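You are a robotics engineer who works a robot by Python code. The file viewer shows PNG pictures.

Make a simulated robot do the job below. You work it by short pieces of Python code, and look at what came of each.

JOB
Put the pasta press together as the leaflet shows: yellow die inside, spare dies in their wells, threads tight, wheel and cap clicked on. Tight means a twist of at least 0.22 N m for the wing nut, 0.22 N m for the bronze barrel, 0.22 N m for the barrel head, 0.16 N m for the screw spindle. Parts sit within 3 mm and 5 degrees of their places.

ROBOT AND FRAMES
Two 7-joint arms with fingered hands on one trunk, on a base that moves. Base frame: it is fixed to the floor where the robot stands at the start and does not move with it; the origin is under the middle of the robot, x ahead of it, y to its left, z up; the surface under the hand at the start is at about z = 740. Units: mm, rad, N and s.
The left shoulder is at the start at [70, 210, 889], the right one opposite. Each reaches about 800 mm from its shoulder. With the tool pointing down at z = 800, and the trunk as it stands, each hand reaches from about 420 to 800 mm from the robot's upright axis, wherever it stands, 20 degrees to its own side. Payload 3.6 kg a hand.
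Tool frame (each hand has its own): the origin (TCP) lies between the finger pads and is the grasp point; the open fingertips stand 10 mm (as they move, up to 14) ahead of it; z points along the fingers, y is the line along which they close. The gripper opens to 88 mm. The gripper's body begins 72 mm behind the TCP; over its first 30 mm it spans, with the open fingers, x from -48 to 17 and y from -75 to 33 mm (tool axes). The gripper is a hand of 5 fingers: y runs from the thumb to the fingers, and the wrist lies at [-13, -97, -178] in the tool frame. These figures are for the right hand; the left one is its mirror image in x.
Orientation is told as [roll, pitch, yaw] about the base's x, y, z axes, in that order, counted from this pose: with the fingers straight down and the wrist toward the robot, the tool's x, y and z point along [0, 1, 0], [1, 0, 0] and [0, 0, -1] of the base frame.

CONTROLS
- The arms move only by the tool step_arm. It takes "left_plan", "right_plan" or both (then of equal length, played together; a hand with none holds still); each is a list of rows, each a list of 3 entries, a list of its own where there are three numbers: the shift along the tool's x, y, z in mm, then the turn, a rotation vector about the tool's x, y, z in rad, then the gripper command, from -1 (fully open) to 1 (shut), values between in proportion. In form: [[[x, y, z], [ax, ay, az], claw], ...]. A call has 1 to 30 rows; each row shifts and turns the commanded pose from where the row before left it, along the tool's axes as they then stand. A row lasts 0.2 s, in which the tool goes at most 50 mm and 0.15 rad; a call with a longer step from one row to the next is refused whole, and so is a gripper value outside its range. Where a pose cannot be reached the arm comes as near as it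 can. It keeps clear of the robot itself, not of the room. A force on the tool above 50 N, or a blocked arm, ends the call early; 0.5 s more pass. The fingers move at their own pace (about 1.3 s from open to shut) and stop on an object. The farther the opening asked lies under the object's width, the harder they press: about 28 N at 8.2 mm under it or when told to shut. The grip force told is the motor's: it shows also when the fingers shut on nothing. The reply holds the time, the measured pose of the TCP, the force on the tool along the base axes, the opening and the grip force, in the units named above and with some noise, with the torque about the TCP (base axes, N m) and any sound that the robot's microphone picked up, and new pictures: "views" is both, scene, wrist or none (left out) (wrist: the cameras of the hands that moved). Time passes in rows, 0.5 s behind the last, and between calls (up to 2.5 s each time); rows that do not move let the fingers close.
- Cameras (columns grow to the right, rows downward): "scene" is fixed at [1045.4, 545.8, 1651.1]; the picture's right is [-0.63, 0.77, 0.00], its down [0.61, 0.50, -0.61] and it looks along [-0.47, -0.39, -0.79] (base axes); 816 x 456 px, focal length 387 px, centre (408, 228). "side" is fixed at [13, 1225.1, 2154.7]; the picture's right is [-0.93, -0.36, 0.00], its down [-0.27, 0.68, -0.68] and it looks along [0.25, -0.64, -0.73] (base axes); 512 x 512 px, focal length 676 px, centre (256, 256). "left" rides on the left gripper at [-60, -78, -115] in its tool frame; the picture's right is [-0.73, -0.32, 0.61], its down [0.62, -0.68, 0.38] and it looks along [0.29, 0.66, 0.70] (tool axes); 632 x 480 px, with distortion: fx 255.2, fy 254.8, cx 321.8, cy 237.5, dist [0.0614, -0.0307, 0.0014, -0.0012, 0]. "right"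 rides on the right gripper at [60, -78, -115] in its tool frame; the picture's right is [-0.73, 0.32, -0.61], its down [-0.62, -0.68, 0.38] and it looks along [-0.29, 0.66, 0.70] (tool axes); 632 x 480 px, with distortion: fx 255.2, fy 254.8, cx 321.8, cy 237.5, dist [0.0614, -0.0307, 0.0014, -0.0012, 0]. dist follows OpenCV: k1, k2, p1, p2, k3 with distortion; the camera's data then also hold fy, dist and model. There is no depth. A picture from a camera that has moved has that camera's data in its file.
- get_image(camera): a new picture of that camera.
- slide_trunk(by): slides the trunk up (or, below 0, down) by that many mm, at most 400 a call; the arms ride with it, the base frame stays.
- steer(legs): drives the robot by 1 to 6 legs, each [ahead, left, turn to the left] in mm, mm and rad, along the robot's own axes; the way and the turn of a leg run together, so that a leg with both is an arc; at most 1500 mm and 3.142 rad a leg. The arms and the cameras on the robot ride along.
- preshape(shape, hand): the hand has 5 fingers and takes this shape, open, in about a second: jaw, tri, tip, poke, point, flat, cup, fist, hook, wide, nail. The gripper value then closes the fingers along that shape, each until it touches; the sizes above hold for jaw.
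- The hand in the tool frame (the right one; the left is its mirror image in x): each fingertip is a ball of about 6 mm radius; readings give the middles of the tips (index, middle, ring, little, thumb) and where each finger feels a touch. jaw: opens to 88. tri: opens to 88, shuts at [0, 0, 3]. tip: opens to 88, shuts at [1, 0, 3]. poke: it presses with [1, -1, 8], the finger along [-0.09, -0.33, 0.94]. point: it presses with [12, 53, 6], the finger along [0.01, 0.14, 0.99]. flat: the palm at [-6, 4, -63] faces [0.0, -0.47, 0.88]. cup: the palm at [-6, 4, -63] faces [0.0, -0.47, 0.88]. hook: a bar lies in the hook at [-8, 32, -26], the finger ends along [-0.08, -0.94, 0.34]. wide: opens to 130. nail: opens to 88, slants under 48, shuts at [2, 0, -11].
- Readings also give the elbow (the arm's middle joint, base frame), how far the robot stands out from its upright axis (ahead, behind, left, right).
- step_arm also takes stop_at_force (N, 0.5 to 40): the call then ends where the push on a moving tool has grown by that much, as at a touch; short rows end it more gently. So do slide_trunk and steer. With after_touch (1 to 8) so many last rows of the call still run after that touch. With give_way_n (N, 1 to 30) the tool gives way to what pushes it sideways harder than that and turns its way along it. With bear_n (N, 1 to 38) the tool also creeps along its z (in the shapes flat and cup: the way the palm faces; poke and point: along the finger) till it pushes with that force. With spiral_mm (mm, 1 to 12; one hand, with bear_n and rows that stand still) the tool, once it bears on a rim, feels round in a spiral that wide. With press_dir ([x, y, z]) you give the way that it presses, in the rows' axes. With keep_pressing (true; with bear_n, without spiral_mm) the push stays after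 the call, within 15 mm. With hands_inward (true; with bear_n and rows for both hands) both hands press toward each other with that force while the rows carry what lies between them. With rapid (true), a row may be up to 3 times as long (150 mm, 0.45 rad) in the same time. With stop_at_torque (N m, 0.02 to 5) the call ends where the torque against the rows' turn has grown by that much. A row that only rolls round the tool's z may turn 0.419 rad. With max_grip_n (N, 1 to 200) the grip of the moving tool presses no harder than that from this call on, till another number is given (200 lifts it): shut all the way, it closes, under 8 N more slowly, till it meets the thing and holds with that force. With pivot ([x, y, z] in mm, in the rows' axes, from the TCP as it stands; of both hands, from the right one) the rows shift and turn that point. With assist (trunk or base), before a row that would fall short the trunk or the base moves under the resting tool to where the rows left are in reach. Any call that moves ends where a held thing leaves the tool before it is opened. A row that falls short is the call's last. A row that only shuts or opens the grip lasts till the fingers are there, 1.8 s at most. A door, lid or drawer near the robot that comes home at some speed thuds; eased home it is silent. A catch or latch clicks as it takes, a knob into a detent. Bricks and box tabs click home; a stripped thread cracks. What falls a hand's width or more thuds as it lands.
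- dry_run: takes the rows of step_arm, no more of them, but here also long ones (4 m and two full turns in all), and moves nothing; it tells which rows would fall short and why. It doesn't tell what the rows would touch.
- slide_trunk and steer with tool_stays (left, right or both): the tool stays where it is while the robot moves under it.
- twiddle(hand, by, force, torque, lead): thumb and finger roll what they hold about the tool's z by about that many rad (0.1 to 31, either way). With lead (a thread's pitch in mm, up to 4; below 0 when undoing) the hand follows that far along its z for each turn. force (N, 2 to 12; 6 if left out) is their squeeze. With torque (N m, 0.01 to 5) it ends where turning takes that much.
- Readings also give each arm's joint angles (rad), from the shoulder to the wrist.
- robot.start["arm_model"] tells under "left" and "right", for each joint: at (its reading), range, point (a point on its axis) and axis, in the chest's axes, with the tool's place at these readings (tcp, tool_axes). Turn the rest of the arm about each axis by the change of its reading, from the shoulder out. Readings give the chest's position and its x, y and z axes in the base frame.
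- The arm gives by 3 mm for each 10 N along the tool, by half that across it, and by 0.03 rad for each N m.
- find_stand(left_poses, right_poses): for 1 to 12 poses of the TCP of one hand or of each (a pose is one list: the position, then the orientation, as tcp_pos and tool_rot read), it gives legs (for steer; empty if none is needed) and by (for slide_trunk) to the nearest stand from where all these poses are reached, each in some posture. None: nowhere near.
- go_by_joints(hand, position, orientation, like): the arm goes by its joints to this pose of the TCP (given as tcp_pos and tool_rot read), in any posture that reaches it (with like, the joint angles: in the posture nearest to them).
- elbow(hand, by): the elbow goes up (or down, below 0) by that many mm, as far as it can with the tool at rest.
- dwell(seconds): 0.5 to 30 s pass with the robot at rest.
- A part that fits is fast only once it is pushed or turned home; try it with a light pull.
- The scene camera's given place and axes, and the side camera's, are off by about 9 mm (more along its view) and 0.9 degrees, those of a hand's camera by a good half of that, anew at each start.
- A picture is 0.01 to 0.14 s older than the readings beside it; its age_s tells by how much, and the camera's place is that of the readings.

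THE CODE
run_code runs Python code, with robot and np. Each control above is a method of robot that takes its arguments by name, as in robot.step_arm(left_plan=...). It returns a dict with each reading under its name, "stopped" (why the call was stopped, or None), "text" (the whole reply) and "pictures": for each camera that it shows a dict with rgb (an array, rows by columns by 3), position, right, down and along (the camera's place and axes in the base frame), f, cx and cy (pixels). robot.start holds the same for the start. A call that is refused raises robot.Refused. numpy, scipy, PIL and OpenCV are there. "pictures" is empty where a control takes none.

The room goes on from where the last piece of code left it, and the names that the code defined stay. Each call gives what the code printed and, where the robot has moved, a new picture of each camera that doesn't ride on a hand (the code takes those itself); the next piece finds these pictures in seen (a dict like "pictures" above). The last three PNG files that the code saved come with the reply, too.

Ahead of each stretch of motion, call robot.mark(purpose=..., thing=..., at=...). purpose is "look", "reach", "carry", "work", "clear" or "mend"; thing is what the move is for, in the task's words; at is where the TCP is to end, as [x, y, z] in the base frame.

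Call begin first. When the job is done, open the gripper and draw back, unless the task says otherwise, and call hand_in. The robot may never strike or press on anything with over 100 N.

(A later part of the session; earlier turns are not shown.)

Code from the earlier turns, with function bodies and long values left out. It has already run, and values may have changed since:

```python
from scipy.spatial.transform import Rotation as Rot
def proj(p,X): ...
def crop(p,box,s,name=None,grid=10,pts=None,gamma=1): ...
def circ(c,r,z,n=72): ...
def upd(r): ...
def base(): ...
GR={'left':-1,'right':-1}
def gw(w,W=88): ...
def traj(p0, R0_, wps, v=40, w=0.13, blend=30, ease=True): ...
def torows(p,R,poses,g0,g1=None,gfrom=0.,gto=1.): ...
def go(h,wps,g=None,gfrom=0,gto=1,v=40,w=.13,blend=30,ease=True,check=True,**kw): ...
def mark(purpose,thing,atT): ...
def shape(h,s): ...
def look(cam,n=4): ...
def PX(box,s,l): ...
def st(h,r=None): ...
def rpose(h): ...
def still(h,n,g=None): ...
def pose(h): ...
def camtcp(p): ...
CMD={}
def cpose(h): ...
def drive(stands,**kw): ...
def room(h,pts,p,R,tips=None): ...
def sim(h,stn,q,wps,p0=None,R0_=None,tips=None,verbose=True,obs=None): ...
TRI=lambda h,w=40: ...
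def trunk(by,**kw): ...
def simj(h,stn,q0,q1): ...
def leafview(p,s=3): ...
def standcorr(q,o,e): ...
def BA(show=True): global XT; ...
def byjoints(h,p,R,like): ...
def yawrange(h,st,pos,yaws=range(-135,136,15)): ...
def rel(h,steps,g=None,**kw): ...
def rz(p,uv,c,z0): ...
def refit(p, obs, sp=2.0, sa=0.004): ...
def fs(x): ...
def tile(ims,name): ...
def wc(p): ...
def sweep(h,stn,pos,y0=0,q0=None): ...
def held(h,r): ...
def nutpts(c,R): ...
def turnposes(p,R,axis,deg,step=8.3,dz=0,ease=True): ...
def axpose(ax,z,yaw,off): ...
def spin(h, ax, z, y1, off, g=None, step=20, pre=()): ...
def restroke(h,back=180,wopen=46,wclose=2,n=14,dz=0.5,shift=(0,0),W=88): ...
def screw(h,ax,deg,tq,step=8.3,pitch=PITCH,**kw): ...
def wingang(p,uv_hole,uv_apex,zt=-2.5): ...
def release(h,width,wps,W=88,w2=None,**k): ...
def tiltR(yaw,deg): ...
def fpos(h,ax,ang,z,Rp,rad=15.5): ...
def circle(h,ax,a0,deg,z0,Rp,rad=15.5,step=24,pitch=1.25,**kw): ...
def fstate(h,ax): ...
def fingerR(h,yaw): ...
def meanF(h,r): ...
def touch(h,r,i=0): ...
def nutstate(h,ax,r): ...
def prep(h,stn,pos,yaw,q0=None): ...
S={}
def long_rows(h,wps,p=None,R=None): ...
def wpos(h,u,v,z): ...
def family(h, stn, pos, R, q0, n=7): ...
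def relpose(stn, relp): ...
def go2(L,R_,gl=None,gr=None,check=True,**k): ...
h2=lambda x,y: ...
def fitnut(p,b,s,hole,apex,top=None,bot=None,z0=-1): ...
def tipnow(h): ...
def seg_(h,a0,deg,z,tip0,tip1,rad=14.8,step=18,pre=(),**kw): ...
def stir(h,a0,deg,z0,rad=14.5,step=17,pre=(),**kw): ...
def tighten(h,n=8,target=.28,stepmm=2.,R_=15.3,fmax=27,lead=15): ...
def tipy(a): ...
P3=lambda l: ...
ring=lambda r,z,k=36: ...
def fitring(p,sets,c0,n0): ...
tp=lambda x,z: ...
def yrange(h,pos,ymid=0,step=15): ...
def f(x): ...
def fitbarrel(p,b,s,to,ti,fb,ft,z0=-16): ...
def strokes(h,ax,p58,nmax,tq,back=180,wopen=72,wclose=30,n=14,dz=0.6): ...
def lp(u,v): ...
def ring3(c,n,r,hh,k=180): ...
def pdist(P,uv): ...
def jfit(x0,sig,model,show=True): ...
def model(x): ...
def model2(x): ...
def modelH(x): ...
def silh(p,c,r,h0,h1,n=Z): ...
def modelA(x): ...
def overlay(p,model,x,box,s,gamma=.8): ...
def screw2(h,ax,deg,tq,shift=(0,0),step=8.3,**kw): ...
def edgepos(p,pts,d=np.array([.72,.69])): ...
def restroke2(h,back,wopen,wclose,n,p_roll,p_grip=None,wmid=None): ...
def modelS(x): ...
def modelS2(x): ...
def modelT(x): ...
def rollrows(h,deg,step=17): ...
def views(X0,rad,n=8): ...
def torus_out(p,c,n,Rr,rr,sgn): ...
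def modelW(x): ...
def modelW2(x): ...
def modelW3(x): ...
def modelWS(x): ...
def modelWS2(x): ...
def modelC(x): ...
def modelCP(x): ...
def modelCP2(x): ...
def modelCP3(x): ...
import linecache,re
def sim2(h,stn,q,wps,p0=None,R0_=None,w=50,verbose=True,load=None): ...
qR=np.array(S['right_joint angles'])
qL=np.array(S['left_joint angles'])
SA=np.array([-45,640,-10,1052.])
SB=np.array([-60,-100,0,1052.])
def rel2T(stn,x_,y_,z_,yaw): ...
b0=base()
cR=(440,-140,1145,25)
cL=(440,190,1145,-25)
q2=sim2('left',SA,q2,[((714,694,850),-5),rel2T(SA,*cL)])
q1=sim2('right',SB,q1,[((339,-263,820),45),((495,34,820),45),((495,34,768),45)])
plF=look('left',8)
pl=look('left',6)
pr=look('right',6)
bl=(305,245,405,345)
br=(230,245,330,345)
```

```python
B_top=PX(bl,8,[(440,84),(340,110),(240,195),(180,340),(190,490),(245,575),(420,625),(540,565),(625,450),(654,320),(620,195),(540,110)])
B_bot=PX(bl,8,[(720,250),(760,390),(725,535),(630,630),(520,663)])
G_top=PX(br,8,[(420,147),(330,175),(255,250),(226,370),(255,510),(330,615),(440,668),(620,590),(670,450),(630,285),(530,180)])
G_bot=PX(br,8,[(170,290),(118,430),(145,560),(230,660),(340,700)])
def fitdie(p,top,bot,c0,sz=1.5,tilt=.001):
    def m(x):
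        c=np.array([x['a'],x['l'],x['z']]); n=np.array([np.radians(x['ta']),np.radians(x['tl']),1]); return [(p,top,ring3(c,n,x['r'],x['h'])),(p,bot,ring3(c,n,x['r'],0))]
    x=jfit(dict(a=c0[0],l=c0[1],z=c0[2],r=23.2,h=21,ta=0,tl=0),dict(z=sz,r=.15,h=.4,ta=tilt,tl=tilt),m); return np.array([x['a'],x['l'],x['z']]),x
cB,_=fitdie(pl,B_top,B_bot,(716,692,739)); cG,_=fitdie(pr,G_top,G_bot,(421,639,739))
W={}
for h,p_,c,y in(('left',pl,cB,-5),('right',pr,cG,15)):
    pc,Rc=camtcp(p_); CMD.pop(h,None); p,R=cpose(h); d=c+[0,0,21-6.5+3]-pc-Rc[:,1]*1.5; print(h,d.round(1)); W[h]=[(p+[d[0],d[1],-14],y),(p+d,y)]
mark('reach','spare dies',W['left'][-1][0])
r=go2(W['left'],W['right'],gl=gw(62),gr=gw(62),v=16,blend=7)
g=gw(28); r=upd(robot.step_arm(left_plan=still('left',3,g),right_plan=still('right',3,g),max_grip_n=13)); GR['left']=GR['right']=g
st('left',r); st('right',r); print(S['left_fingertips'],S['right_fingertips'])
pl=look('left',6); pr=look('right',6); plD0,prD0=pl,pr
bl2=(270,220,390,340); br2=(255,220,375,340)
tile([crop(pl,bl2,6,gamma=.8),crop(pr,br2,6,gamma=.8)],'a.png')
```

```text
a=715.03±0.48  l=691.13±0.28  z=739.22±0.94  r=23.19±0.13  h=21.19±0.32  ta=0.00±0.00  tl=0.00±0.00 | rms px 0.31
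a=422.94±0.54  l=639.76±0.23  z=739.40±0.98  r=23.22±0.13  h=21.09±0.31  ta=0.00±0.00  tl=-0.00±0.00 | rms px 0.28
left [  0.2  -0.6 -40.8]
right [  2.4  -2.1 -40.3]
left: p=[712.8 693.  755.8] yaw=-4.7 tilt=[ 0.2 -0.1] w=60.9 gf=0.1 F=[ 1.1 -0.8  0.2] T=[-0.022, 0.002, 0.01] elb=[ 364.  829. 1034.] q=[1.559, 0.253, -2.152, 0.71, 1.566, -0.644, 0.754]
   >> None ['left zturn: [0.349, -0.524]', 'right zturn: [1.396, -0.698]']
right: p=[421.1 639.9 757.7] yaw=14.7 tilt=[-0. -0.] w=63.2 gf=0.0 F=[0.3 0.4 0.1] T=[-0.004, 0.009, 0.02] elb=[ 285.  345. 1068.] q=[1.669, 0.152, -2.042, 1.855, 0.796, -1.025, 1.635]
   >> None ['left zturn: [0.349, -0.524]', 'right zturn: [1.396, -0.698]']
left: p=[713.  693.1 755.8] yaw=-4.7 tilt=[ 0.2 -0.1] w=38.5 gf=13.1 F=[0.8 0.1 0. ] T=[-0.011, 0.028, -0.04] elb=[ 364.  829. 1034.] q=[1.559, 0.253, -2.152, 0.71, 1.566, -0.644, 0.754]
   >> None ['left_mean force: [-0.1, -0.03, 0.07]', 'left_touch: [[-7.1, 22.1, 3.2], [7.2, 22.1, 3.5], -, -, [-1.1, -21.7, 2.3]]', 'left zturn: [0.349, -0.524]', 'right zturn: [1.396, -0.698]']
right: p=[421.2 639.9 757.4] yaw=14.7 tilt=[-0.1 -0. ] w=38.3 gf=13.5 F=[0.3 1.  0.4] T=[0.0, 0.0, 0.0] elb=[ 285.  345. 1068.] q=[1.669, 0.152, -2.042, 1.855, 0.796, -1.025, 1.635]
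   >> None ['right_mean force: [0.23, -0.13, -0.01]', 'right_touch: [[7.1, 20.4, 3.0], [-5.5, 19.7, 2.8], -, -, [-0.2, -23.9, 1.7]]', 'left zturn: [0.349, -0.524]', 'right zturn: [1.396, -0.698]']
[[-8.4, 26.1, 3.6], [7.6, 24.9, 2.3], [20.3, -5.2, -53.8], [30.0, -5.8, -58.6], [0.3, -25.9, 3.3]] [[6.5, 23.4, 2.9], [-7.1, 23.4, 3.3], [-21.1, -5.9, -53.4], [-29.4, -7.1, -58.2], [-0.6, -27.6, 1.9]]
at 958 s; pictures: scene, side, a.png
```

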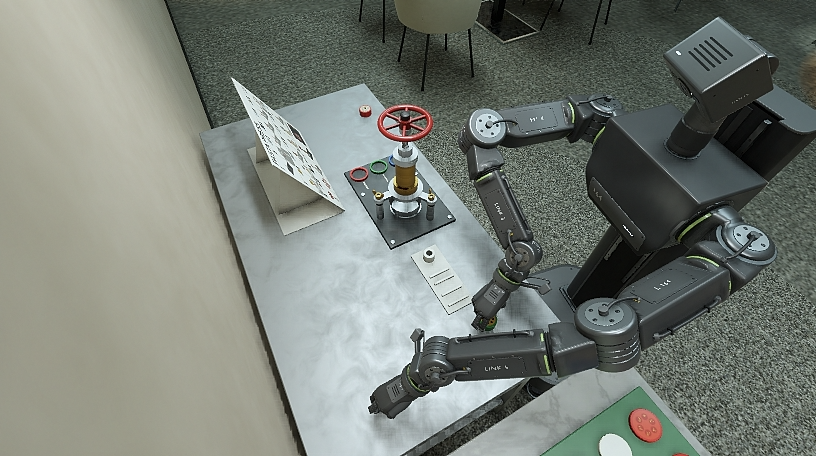

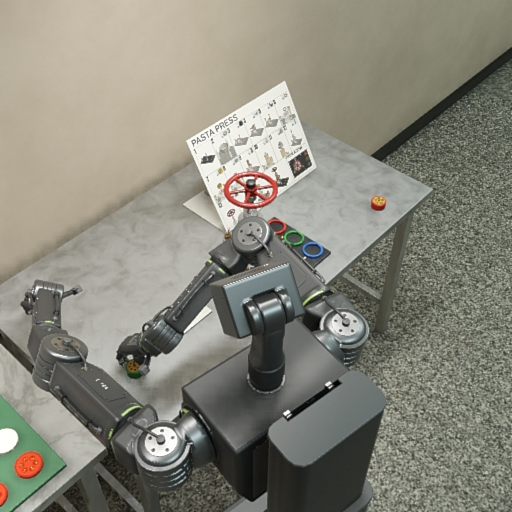

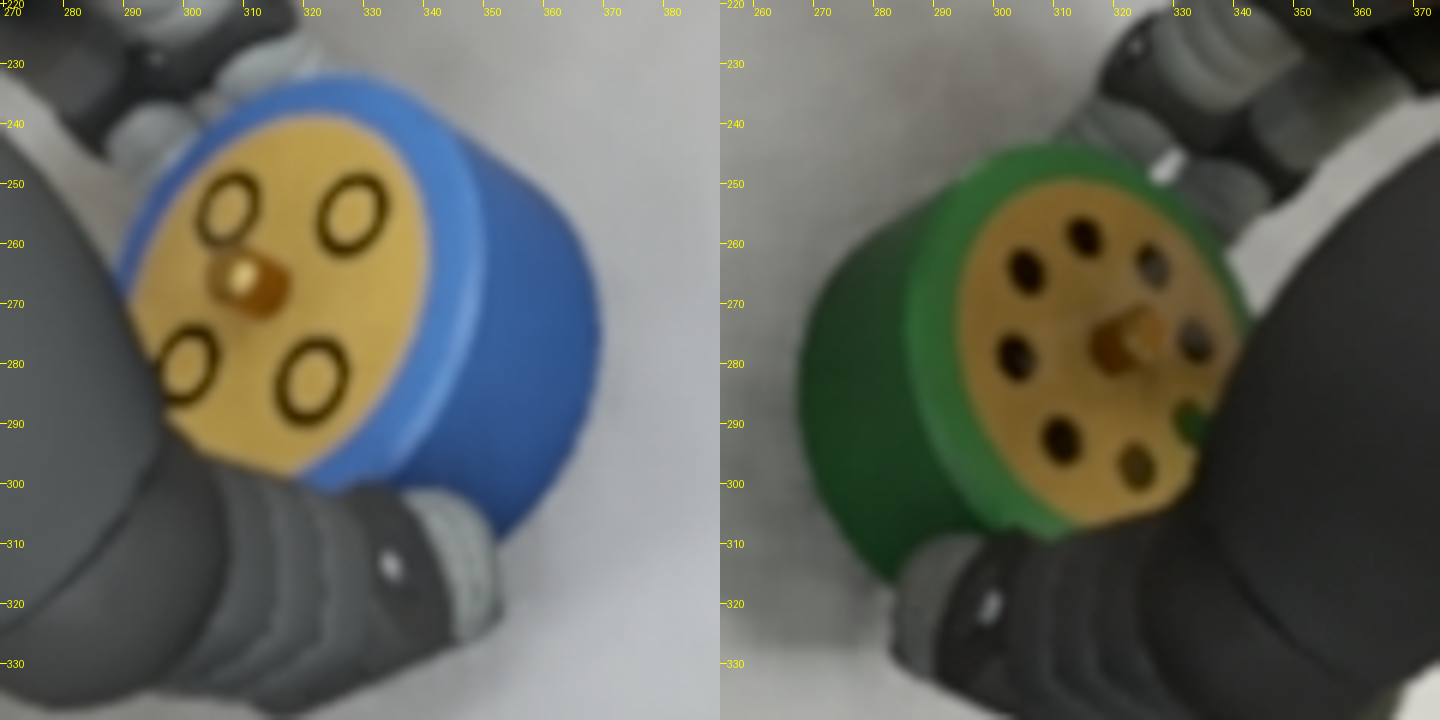

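```python
b0=base(); cR=(450,-50,1145,35); cL=(430,165,1145,-25)
pL=cpose('left')[0]; pR=cpose('right')[0]
WL=[(pL+[-2,0,60],-5),rel2T(b0,*cL)]; WR=[(pR+[0,0,60],15),rel2T(b0,*cR)]
sim2('left',b0,np.array(S['left_joint angles']),WL); sim2('right',b0,np.array(S['right_joint angles']),WR)
mark('carry','spare dies',[426,34,767])
r=go2(WL,WR,blend=30,v=42)
ok=held('left',r) and held('right',r); print(ok)
if ok:
    r=drive([SB[:3]]); st('left',r); st('right',r)
    pl=look('left',6); pr=look('right',6)
    WELL=dict(red=np.array([495.4,33.7]),green=np.array([426.4,33.6]),blue=np.array([356.4,33.6]))
    P=np.concatenate([circ(c,27,760,24) for c in WELL.values()])
    tile([crop(q,(0,0,632,480),1,grid=50,pts=proj(q,P)) for q in (pl,pr)],'a.png')
```

```text
err 0.0 marg 0.11 reach 386-579 leaf/wall [478. 533. 175. 273.] hand {} arm {} elb [ 208. 1038. 1224.] q [ 2.6   0.93 -1.89  1.94  1.97 -1.3   0.58]
  err 0.0 marg 0.08 reach 365-420 leaf/wall [484. 424. 465. 558.] hand {} arm {'wheel': 62} elb [ 158.  225. 1223.] q [ 2.27  0.64 -1.55  1.79  1.86 -1.33  0.64]
left: p=[ 402.1  728.1 1144.1] yaw=-34.4 tilt=[ 0.1 -0.1] w=37.6 gf=13.0 F=[ 0.2  0.4 -0.9] T=[-0.056, -0.022, 0.03] elb=[ 206. 1040. 1220.] q=[2.601, 0.941, -1.878, 1.951, 1.963, -1.312, 0.592]
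   >> None ['left_touch: [[-6.8, 22.1, 3.6], [6.6, 20.9, 3.3], -, -, [-0.3, -21.7, 2.1]]', 'left zturn: [1.222, -0.873]', 'right zturn: [1.396, -1.222]']
right: p=[ 386.2  510.2 1145.9] yaw=25.3 tilt=[0.2 0.1] w=37.7 gf=13.5 F=[-0.1  0.9 -1.3] T=[0.0, 0.0, 0.0] elb=[ 135.  226. 1246.] q=[2.402, 0.641, -1.696, 1.799, 1.943, -1.239, 0.607]
   >> None ['right_touch: [[7.3, 20.7, 2.9], [-6.0, 19.5, 3.3], -, -, [0.5, -24.3, 1.7]]', 'left zturn: [1.222, -0.873]', 'right zturn: [1.396, -1.222]']
True
base [ -63.1  -90.5   -0.9 1052. ] None []
left: p=[ 367.8   69.7 1144.7] yaw=-25.5 tilt=[-0.  -0.1] w=36.7 gf=12.7 F=[-0.5  0.   0.1] T=[-0.026, -0.043, 0.0] elb=[ 124.  345. 1221.] q=[2.601, 0.939, -1.876, 1.946, 1.965, -1.314, 0.59]
   >> None ['left_touch: [[-7.7, 21.7, 3.8], [6.4, 20.7, 3.7], -, -, [-1.5, -23.0, 2.6]]']
right: p=[ 384.3 -148.2 1144.9] yaw=34.2 tilt=[0.1 0. ] w=37.7 gf=13.1 F=[-0.1  0.2 -1.3] T=[-0.048, 0.013, -0.01] elb=[ 183. -466. 1243.] q=[2.402, 0.641, -1.696, 1.799, 1.943, -1.239, 0.609]
   >> None ['right_touch: [[7.1, 20.7, 3.3], [-5.5, 20.4, 2.5], -, -, [0.3, -23.7, 1.5]]']
at 966 s; pictures: scene, side, a.png
```

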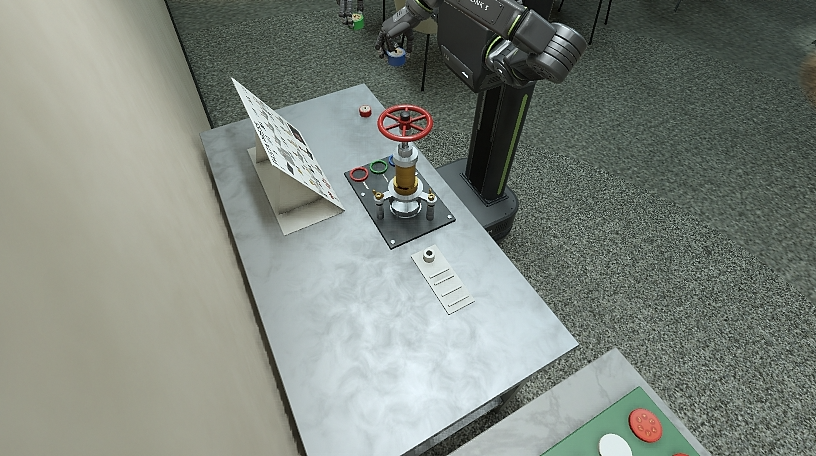

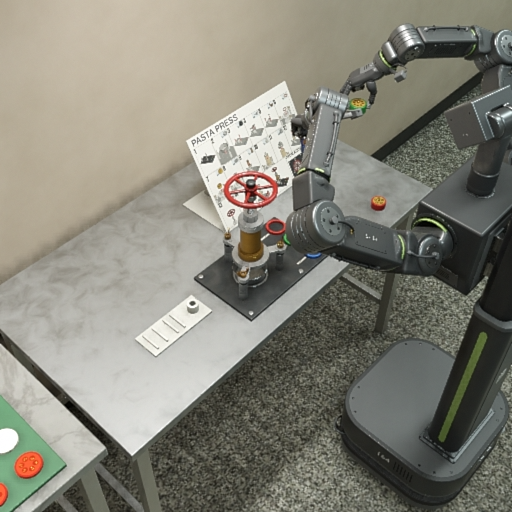

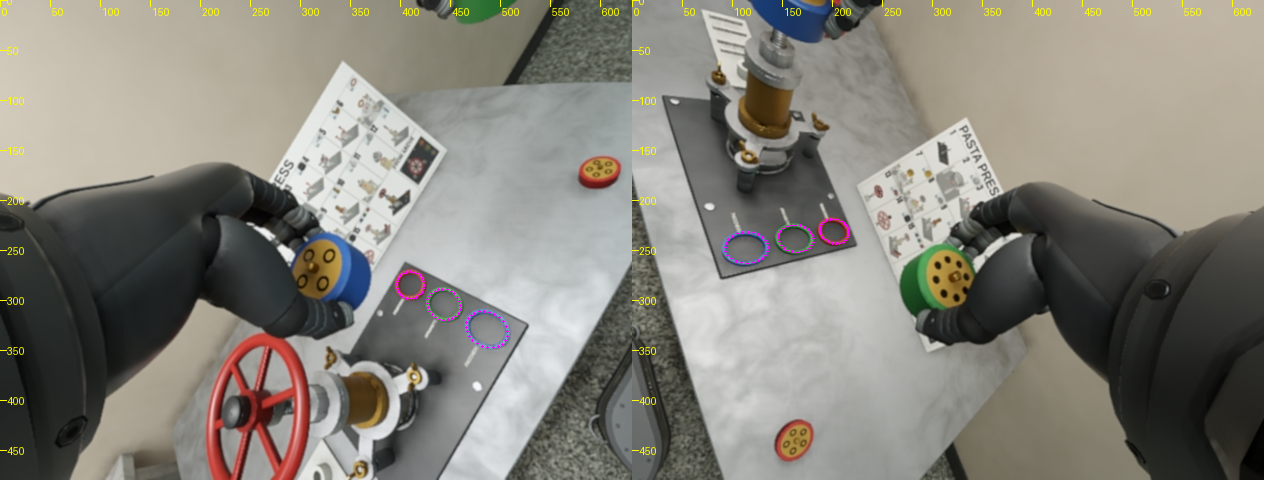

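```python
mark('carry','spare dies',[425,32.5,767])
r=go('right',[((410,-70,920),35),((425,32.4,830),35),((425,32.4,788),35)],blend=35,v=40)
pr=look('right',8); pl=look('left',8)
br=(235,225,365,355); crop(pr,br,8,'a.png',gamma=.7)
u=proj(pl,[426,34,770])[0].astype(int); blw=(u[0]-40,u[1]-40,u[0]+40,u[1]+40); crop(pl,blw,11,'b.png',gamma=.7)
```

```text
right: p=[427.   33.4 790.8] yaw=35.1 tilt=[0.1 0.1] w=37.1 gf=12.4 F=[-0.1  0.3 -0.3] T=[0.002, 0.022, 0.0] elb=[ 305. -294. 1098.] q=[1.77, 0.037, -2.054, 1.658, 1.016, -0.792, 1.353]
   >> None ['right_touch: [[6.7, 20.9, 2.9], [-7.2, 20.2, 3.6], -, -, [1.0, -23.9, 2.1]]', 'right zturn: [1.222, -0.349]']
at 969 s; pictures: scene, side, a.png, b.png
```

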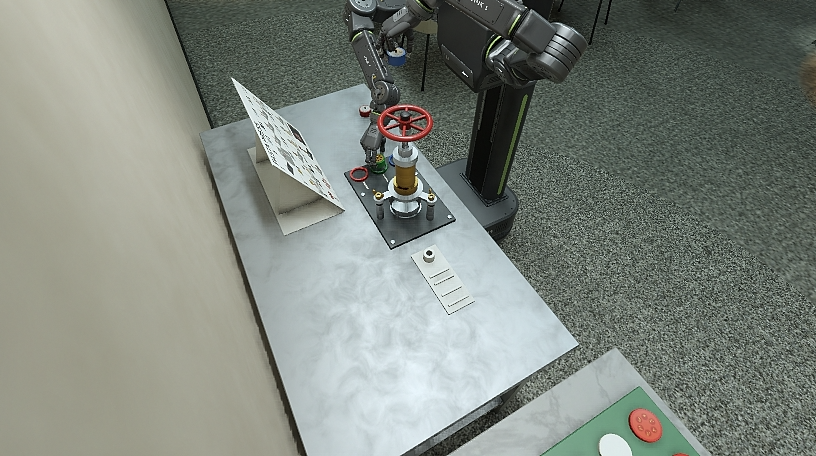

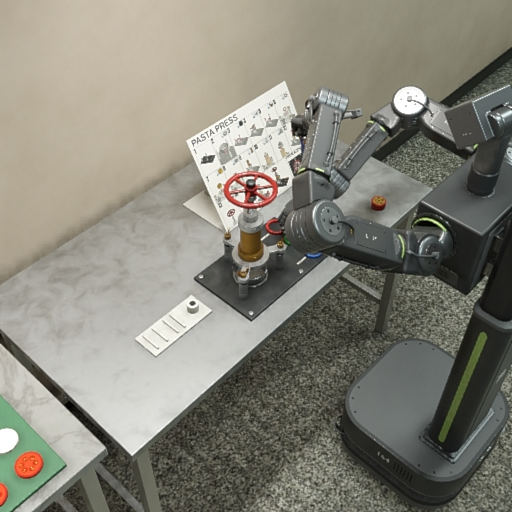

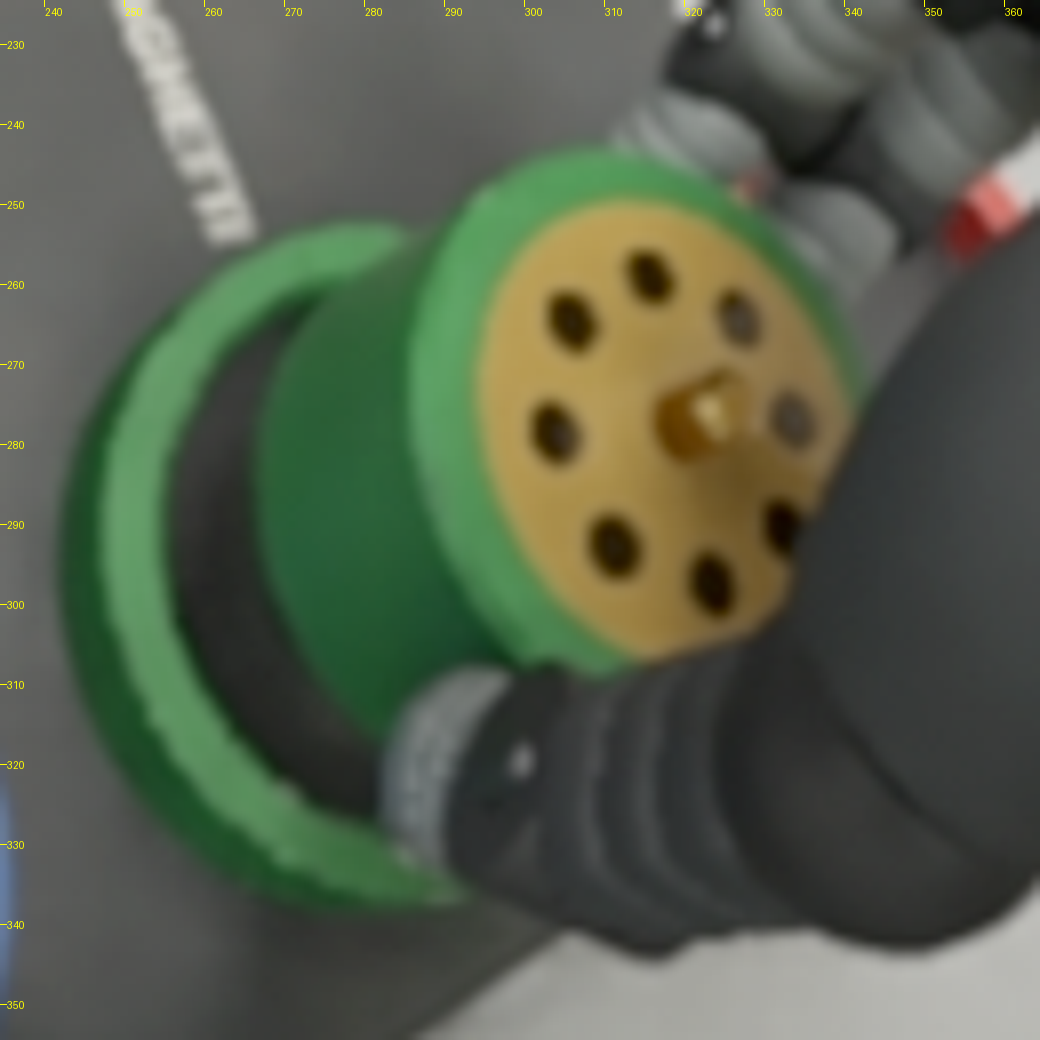

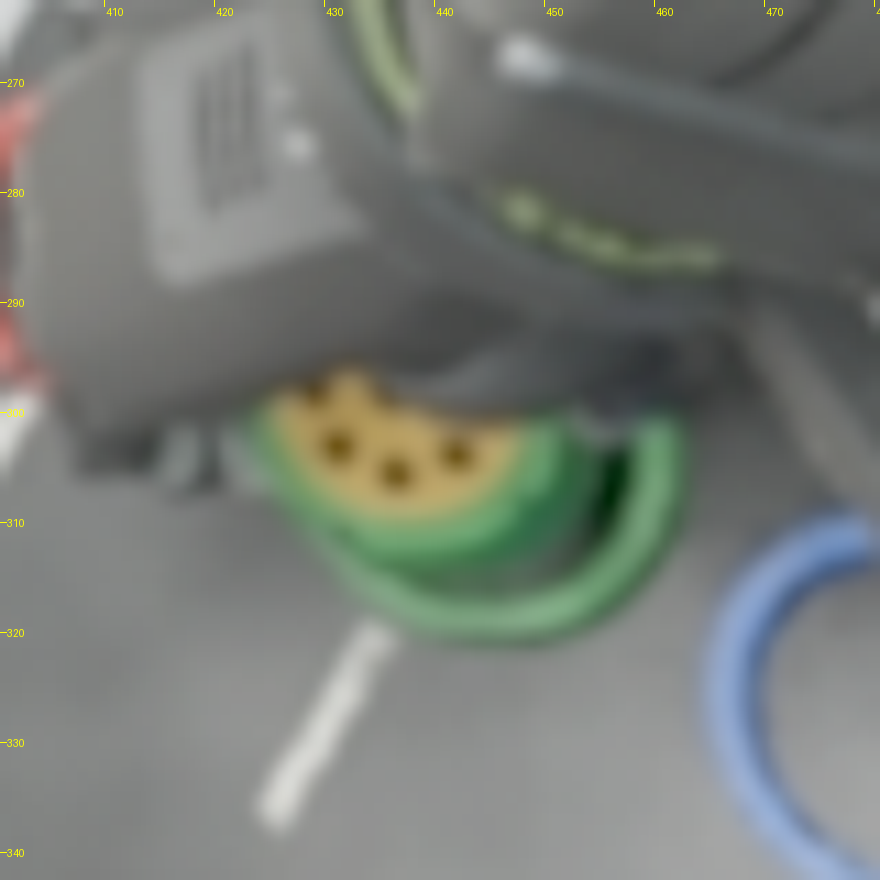

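```python
print(WELL)
print(pose('right'), pose('left'))
```

```text
{'red': array([495.4,  33.7]), 'green': array([426.4,  33.6]), 'blue': array([356.4,  33.6])}
(array([427.03,  33.35, 790.83]), array([[-0.57,  0.82,  0.  ],
       [ 0.82,  0.57,  0.  ],
       [ 0.  ,  0.  , -1.  ]])) (array([ 367.67,   69.24, 1144.73]), array([[ 0.43,  0.9 ,  0.  ],
       [ 0.9 , -0.43, -0.  ],
       [-0.  ,  0.  , -1.  ]]))
at 969 s; pictures: none, as the robot has not moved
```

```python
dtop=PX(br,8,[(600,145),(500,180),(430,270),(408,380),(440,530),(510,640),(600,678),(720,190),(810,280),(860,390)])
dbot=PX(br,8,[(320,295),(270,380),(255,480),(280,610),(350,710)])
wo=PX(br,8,[(360,221),(260,248),(160,335),(105,470),(110,620),(170,760),(280,868),(400,902)])
wi=PX(br,8,[(310,295),(220,345),(168,460),(170,590),(220,710),(300,800)])
wb=PX(br,8,[(90,400),(58,560),(95,720),(190,860),(300,908)])
up=np.array([0,0,1.])
def mG(x):
    c=np.array([x['a'],x['l'],x['z']]); n=np.array([np.radians(x['ta']),np.radians(x['tl']),1])
    w=np.array([x['wa'],x['wl'],x['wz']])
    return [(pr,dtop,ring3(c,n,x['r'],x['h'])),(pr,dbot,ring3(c,n,x['r'],0)),(pr,wo,ring3(w,up,x['ro'],0)),(pr,wi,ring3(w,up,x['ri'],0)),(pr,wb,ring3(w,up,x['ro'],-x['wh']))]
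xG=jfit(dict(a=427,l=33.4,z=773.2,r=23.2,h=21,ta=0,tl=0,wa=426.4,wl=33.6,wz=760,ro=29.5,ri=24.5,wh=11.5),dict(z=1.0,r=.15,h=.4,ta=1,tl=1,wz=1.0,ro=1,ri=.7,wh=1),mG)
overlay(pr,mG,xG,br,8)
print(xG['wa']-xG['a'],xG['wl']-xG['l'])
print(camtcp(pr))
```

```text
a=427.89±0.68  l=34.39±0.24  z=772.54±0.94  r=23.04±0.18  h=21.46±0.36  ta=2.34±0.53  tl=0.13±0.55  wa=427.85±0.67  wl=33.85±0.11  wz=759.92±0.96  ro=29.59±0.24  ri=24.44±0.26  wh=8.82±0.54 | rms px 0.73
-0.03721749768385507 -0.5426372373733415
(array([426.79,  33.11, 790.57]), array([[-0.57,  0.82,  0.  ],
       [ 0.82,  0.57,  0.  ],
       [ 0.  ,  0.  , -1.  ]]))
at 969 s; pictures: none, as the robot has not moved
```

```python
crop(pr,br,8,name='gfit1.png',pts=np.concatenate([proj(q,P[::3]) for q,uv,P in mG(xG)]),gamma=.8)
crop(pr,br,8,name='gfit2.png',gamma=.8)
```

```text
at 969 s; pictures: gfit1.png, gfit2.png
```

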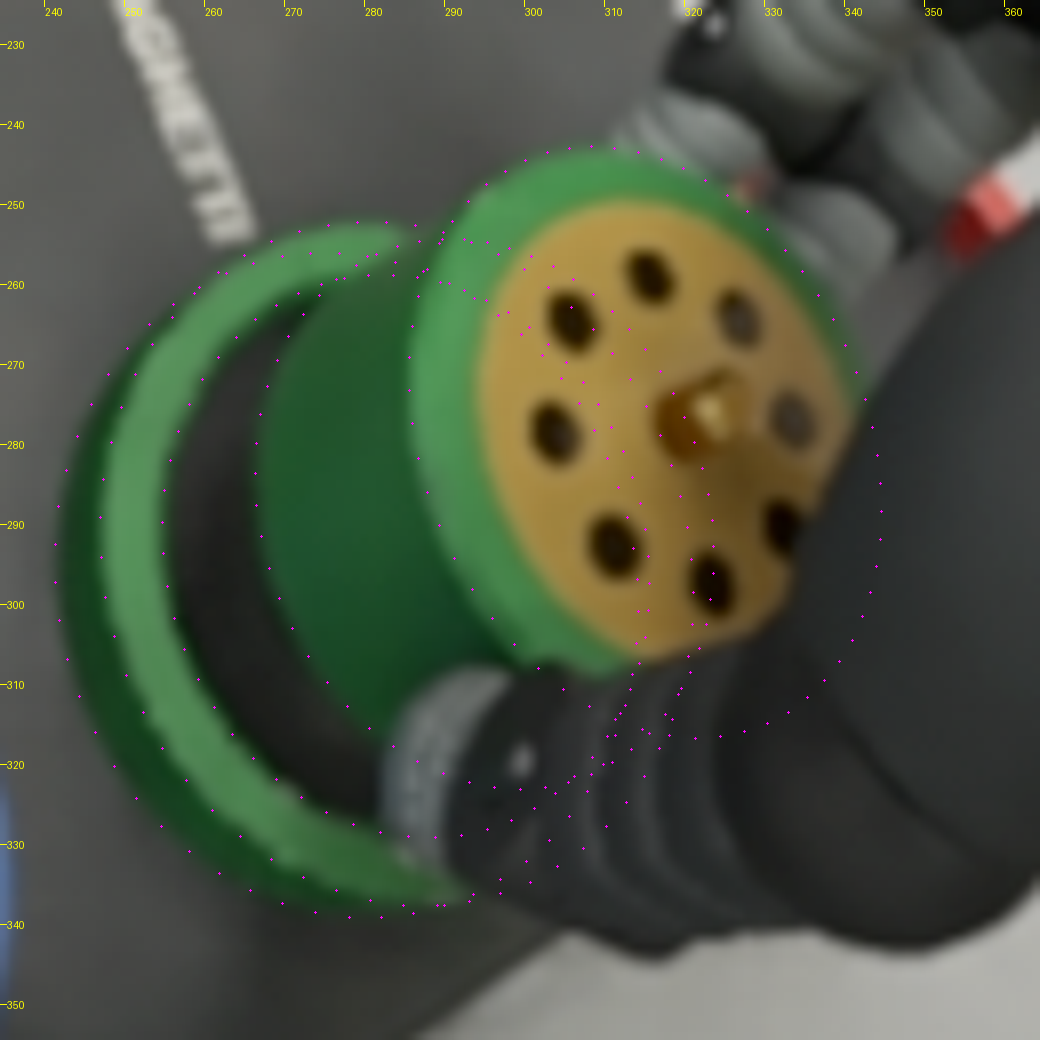

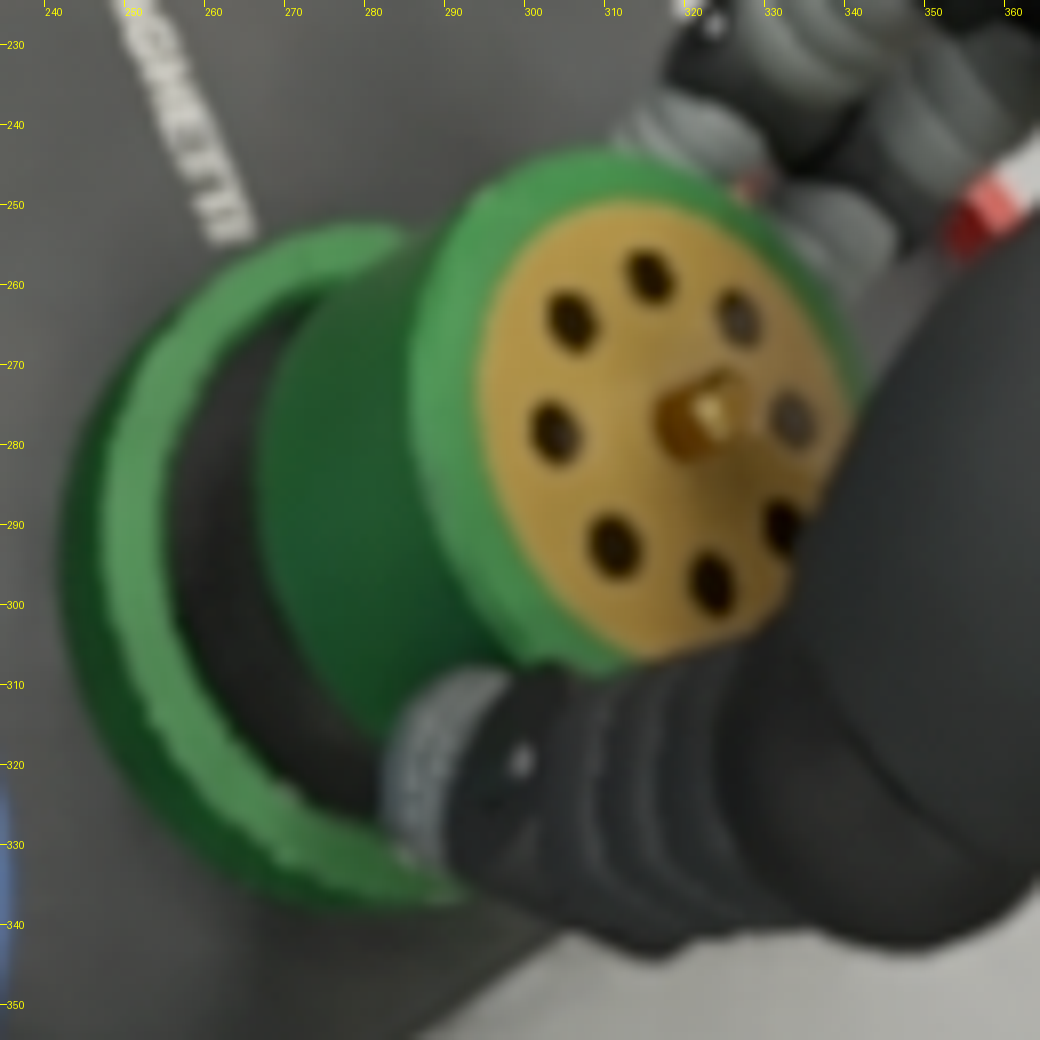

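```python
CMD.pop('right',None)
mark('carry','green spare die',(427.0,32.9,767))
steps=[(0,-.3,-5),(0,-.5,-9),(0,-.5,-12)]+[(0,-.5,-12-2*i) for i in range(1,9)]
r=rel('right',steps,stop_at_force=3)
print(r['stopped']); print(r['text'][:900])
pr=look('right',3)
crop(pr,br,8,name='g_in1.png',gamma=.8)
```

```text
right: p=[426.1  31.4 772.2] yaw=35.1 tilt=[0.2 0.2] w=37.0 gf=13.1 F=[-0.   0.3 -0.1] T=[0.009, 0.004, 0.01] elb=[ 310. -298. 1073.] q=[1.688, 0.052, -2.019, 1.642, 0.951, -0.827, 1.333]
   >> stopped in row 9 (right hand): the force on the tool changed by as much as was asked; the commanded pose now lies on the row's line, as far along as the tool got ['right_touch: [[6.5, 20.8, 2.5], [-7.0, 20.0, 4.5], -, -, [-0.4, -24.3, 1.9]]', 'right zturn: [1.222, -0.524]', "stopped in row 9 (right hand): the force on the tool changed by as much as was asked; the commanded pose now lies on the row's line, as far along as the tool got"]
stopped in row 9 (right hand): the force on the tool changed by as much as was asked; the commanded pose now lies on the row's line, as far along as the tool got
t: 971.1
left_tcp_pos: [367.6, -70.1, 1144.1]
left_tool_rot: [-0.001, 0.0, -0.82]
left_wrist_force: [0.2, 0.3, -1.2]
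left_ft_torque: [-0.01, 0.03, -0.01]
left_gripper_width: 36.4
left_grasp_force: 13.0
left_shape: tri
left_fingertips: [[-6.8, 25.2, 4.1], [6.7, 24.6, 4.4], [21.1, -3.5, -54.9], [31.3, -5.2, -59.9], [0.3, -25.9, 3.3]]
left_touch: [[-6.4, 22.3, 3.8], [6.8, 21.5, 4.2], -, -, [-0.6, -23.7, 3.3]]
left_joint angles: [2.602, 0.937, -1.874, 1.944, 1.969, -1.318, 0.59]
left_elbow: [241.6, 275.2, 1222.8]
right_tcp_pos: [407.1, -127.3, 772.2]
right_tool_rot: [0.001, -0.006, 0.237]
right_wrist_force: [0.1, 0.3, -0.1]
right_ft_torque: [0.01, 0.0, 0.01]
right_gripper_width: 37.0
right_grasp_force: 13.1
right_shape: tri
right_fingertips: [[6.5, 23.4, 2.9], [-7.9, 23.4, 2.9], [-20.9, -3.9, -55.1], [-30.9, -4.7, -58.4], [-0.8, -27.8, 1.5]]
right_touch: [[6.5, 20.8, 2.5], [-7.0, 20.0, 4.5],
at 971 s; pictures: scene, side, g_in1.png
```

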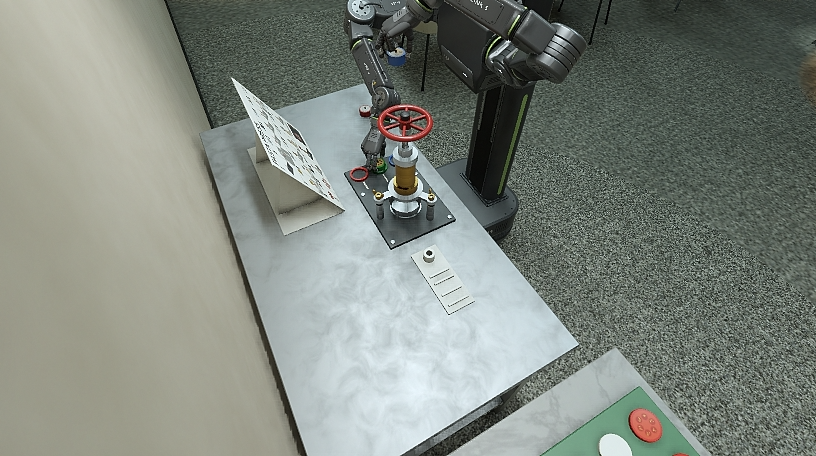

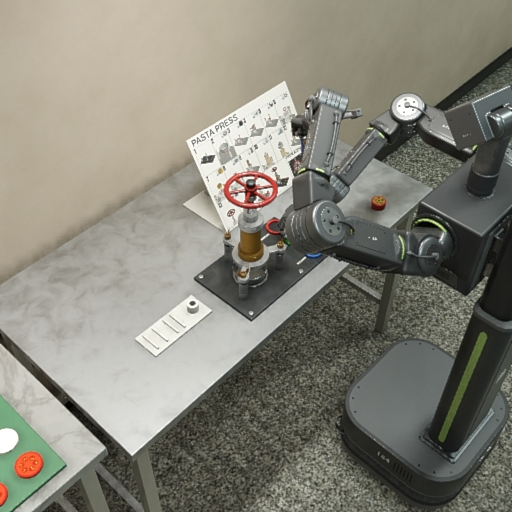

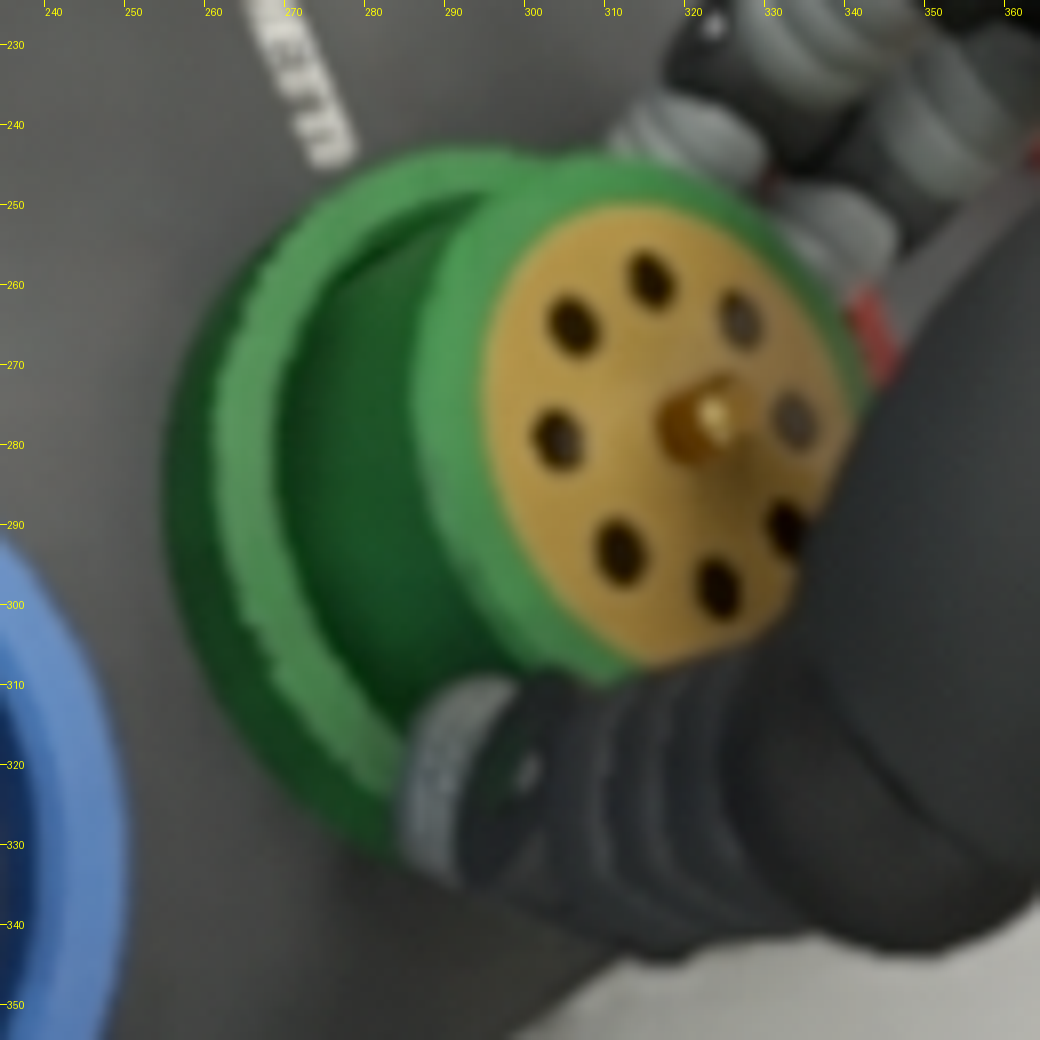

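```python
dtop2=PX(br,8,[(600,152),(500,188),(435,275),(411,385),(442,535),(512,645),(600,685),(720,195),(812,285),(862,395)])
wo2=PX(br,8,[(470,146),(380,168),(290,232),(228,340),(212,460),(228,590),(280,700),(370,805)])
wi2=PX(br,8,[(460,195),(380,228),(310,305),(275,410),(282,530),(325,650),(390,740)])
wb2=PX(br,8,[(200,335),(162,470),(175,600),(230,725),(310,820),(380,860)])
def mG2(x):
    c=np.array([x['a'],x['l'],x['z']]); n=np.array([np.radians(x['ta']),np.radians(x['tl']),1])
    w=np.array([x['wa'],x['wl'],x['wz']])
    return [(pr,dtop2,ring3(c,n,x['r'],x['h'])),(pr,wo2,ring3(w,up,x['ro'],0)),(pr,wi2,ring3(w,up,x['ri'],0)),(pr,wb2,ring3(w,up,x['ro'],-x['wh']))]
xG2=jfit(dict(a=427,l=33.4,z=754.6,r=23.1,h=21.3,ta=2,tl=0,wa=426.4,wl=33.6,wz=760,ro=29.6,ri=24.45,wh=9),dict(z=1.0,r=.15,h=.1,ta=.5,tl=.5,wz=1.0,ro=.3,ri=.3,wh=1),mG2)
crop(pr,br,8,name='g_in2.png',pts=np.concatenate([proj(q,P[::3]) for q,uv,P in mG2(xG2)]),gamma=.8)
print(camtcp(pr)[0], rpose('right')[0])
```

```text
a=428.84±0.94  l=33.22±0.28  z=753.49±1.01  r=22.98±0.16  h=21.29±0.10  ta=1.82±0.45  tl=-0.02±0.44  wa=427.82±0.70  wl=32.93±0.13  wz=760.89±0.97  ro=29.65±0.21  ri=24.93±0.22  wh=8.17±0.31 | rms px 0.62
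[426.75  32.24 772.28] [425.44  30.62 772.2 ]
at 971 s; pictures: g_in2.png
```

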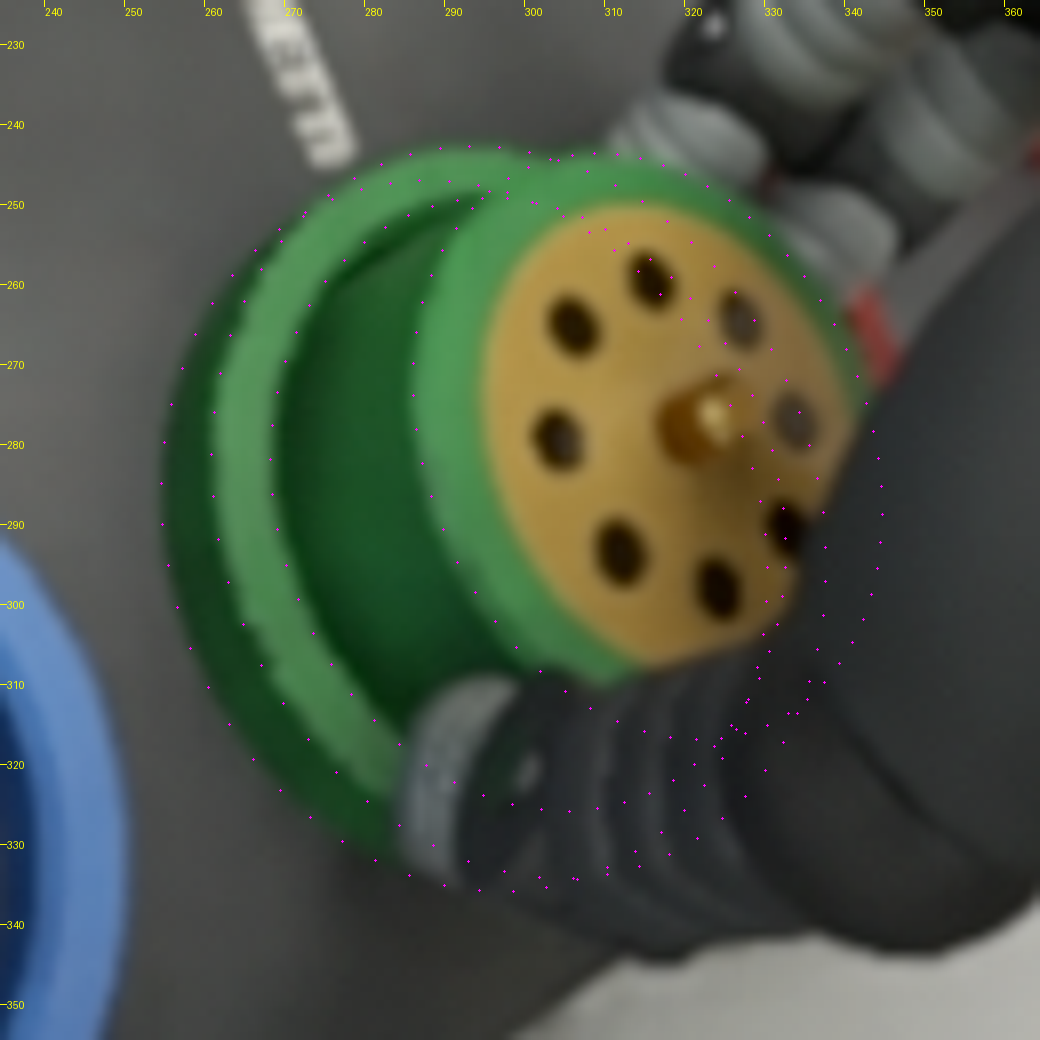

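```python
CMD.pop('right',None)
p,R=cpose('right'); print(p)
hov=np.array([338.3,-264.7,797.])
wps=[(p+np.array([0,0,50.]),35),(np.array([360,-190,830.]),43),(hov,45)]
rows=still('right',1,gw(58))+torows(p,R,traj(p,R,wps),gw(58),gw(64),.4,1)
print(len(rows), robot.dry_run(right_plan=rows[:30])['text'][:300])
print(np.round([q[0] for q in traj(p,R,wps)],1))
```

```text
[426.09  31.43 772.24]
12 every row is in reach
right fingertips at the last pose, as now bent (base frame): [[236.0, -353.0, 794.0], [241.0, -367.0, 794.0], [222.0, -390.0, 852.0], [225.0, -400.0, 856.0], [192.0, -381.0, 795.0]]
[[ 426.1   31.4  791.1]
 [ 422.8   20.4  819. ]
 [ 412.2  -15.1  823.9]
 [ 401.4  -51.3  825.1]
 [ 390.6  -87.4  826.4]
 [ 379.8 -123.6  827.7]
 [ 369.  -159.8  828.9]
 [ 358.4 -195.7  825.4]
 [ 348.5 -229.7  812.5]
 [ 341.7 -253.   802.2]
 [ 338.3 -264.7  797. ]]
at 971 s; pictures: scene, side
```

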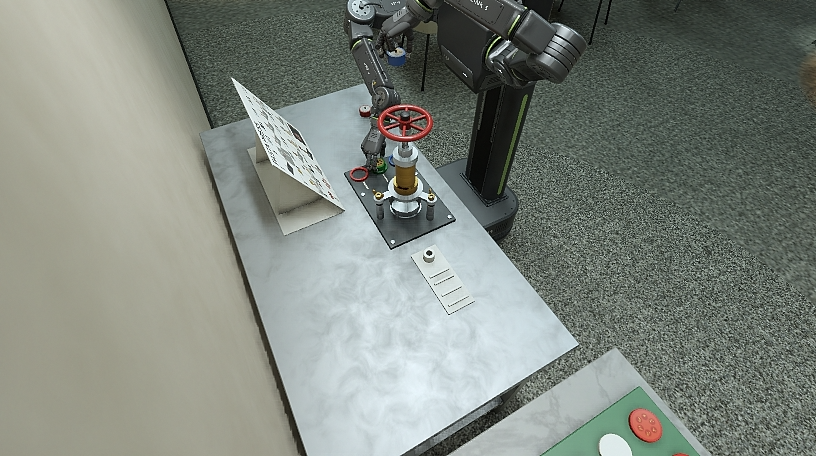

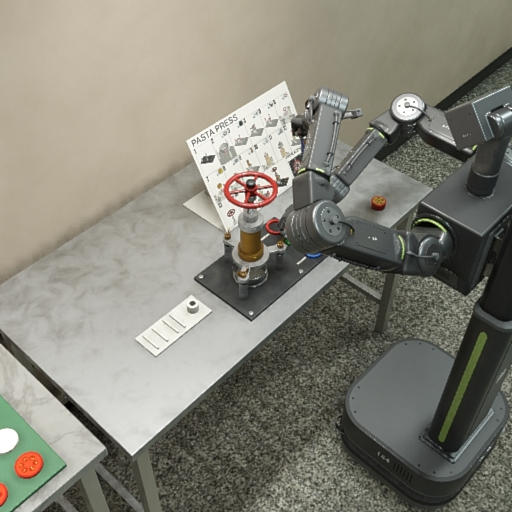

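```python
mark('clear','green spare die',p+np.array([0,0,36.]))
r=release('right',58,[(36,35)])
mark('reach','red spare die',hov)
r=go('right',[(np.array([415,-5,825.]),36),(np.array([360,-190,825.]),43),(hov,45)],g=gw(64))
pr=look('right',3)
crop(pr,(230,245,330,345),10,name='red_h1.png',gamma=.8)
ps=look('scene',3)
crop(ps,(335,140,415,200),12,name='scene_g.png',gamma=.8)
```

```text
right: p=[425.7  32.8 806.7] yaw=35.1 tilt=[-0.2 -0.4] w=56.8 gf=0.1 F=[-0.5  0.   0.1] T=[-0.034, -0.024, 0.0] elb=[ 310. -304. 1094.] q=[1.752, 0.068, -1.97, 1.667, 1.054, -0.864, 1.271]
   >> None ['right zturn: [1.222, -0.524]']
right: p=[ 336.9 -263.2  795.1] yaw=44.7 tilt=[-0.1  0. ] w=63.1 gf=0.0 F=[ 0.6 -0.2  0.8] T=[-0.004, 0.009, -0.02] elb=[ 138. -579. 1065.] q=[1.789, 1.189, -2.122, 2.346, 1.028, -0.684, 0.578]
   >> None ['right zturn: [2.269, -3.316]']
at 976 s; pictures: scene, side, red_h1.png, scene_g.png
```

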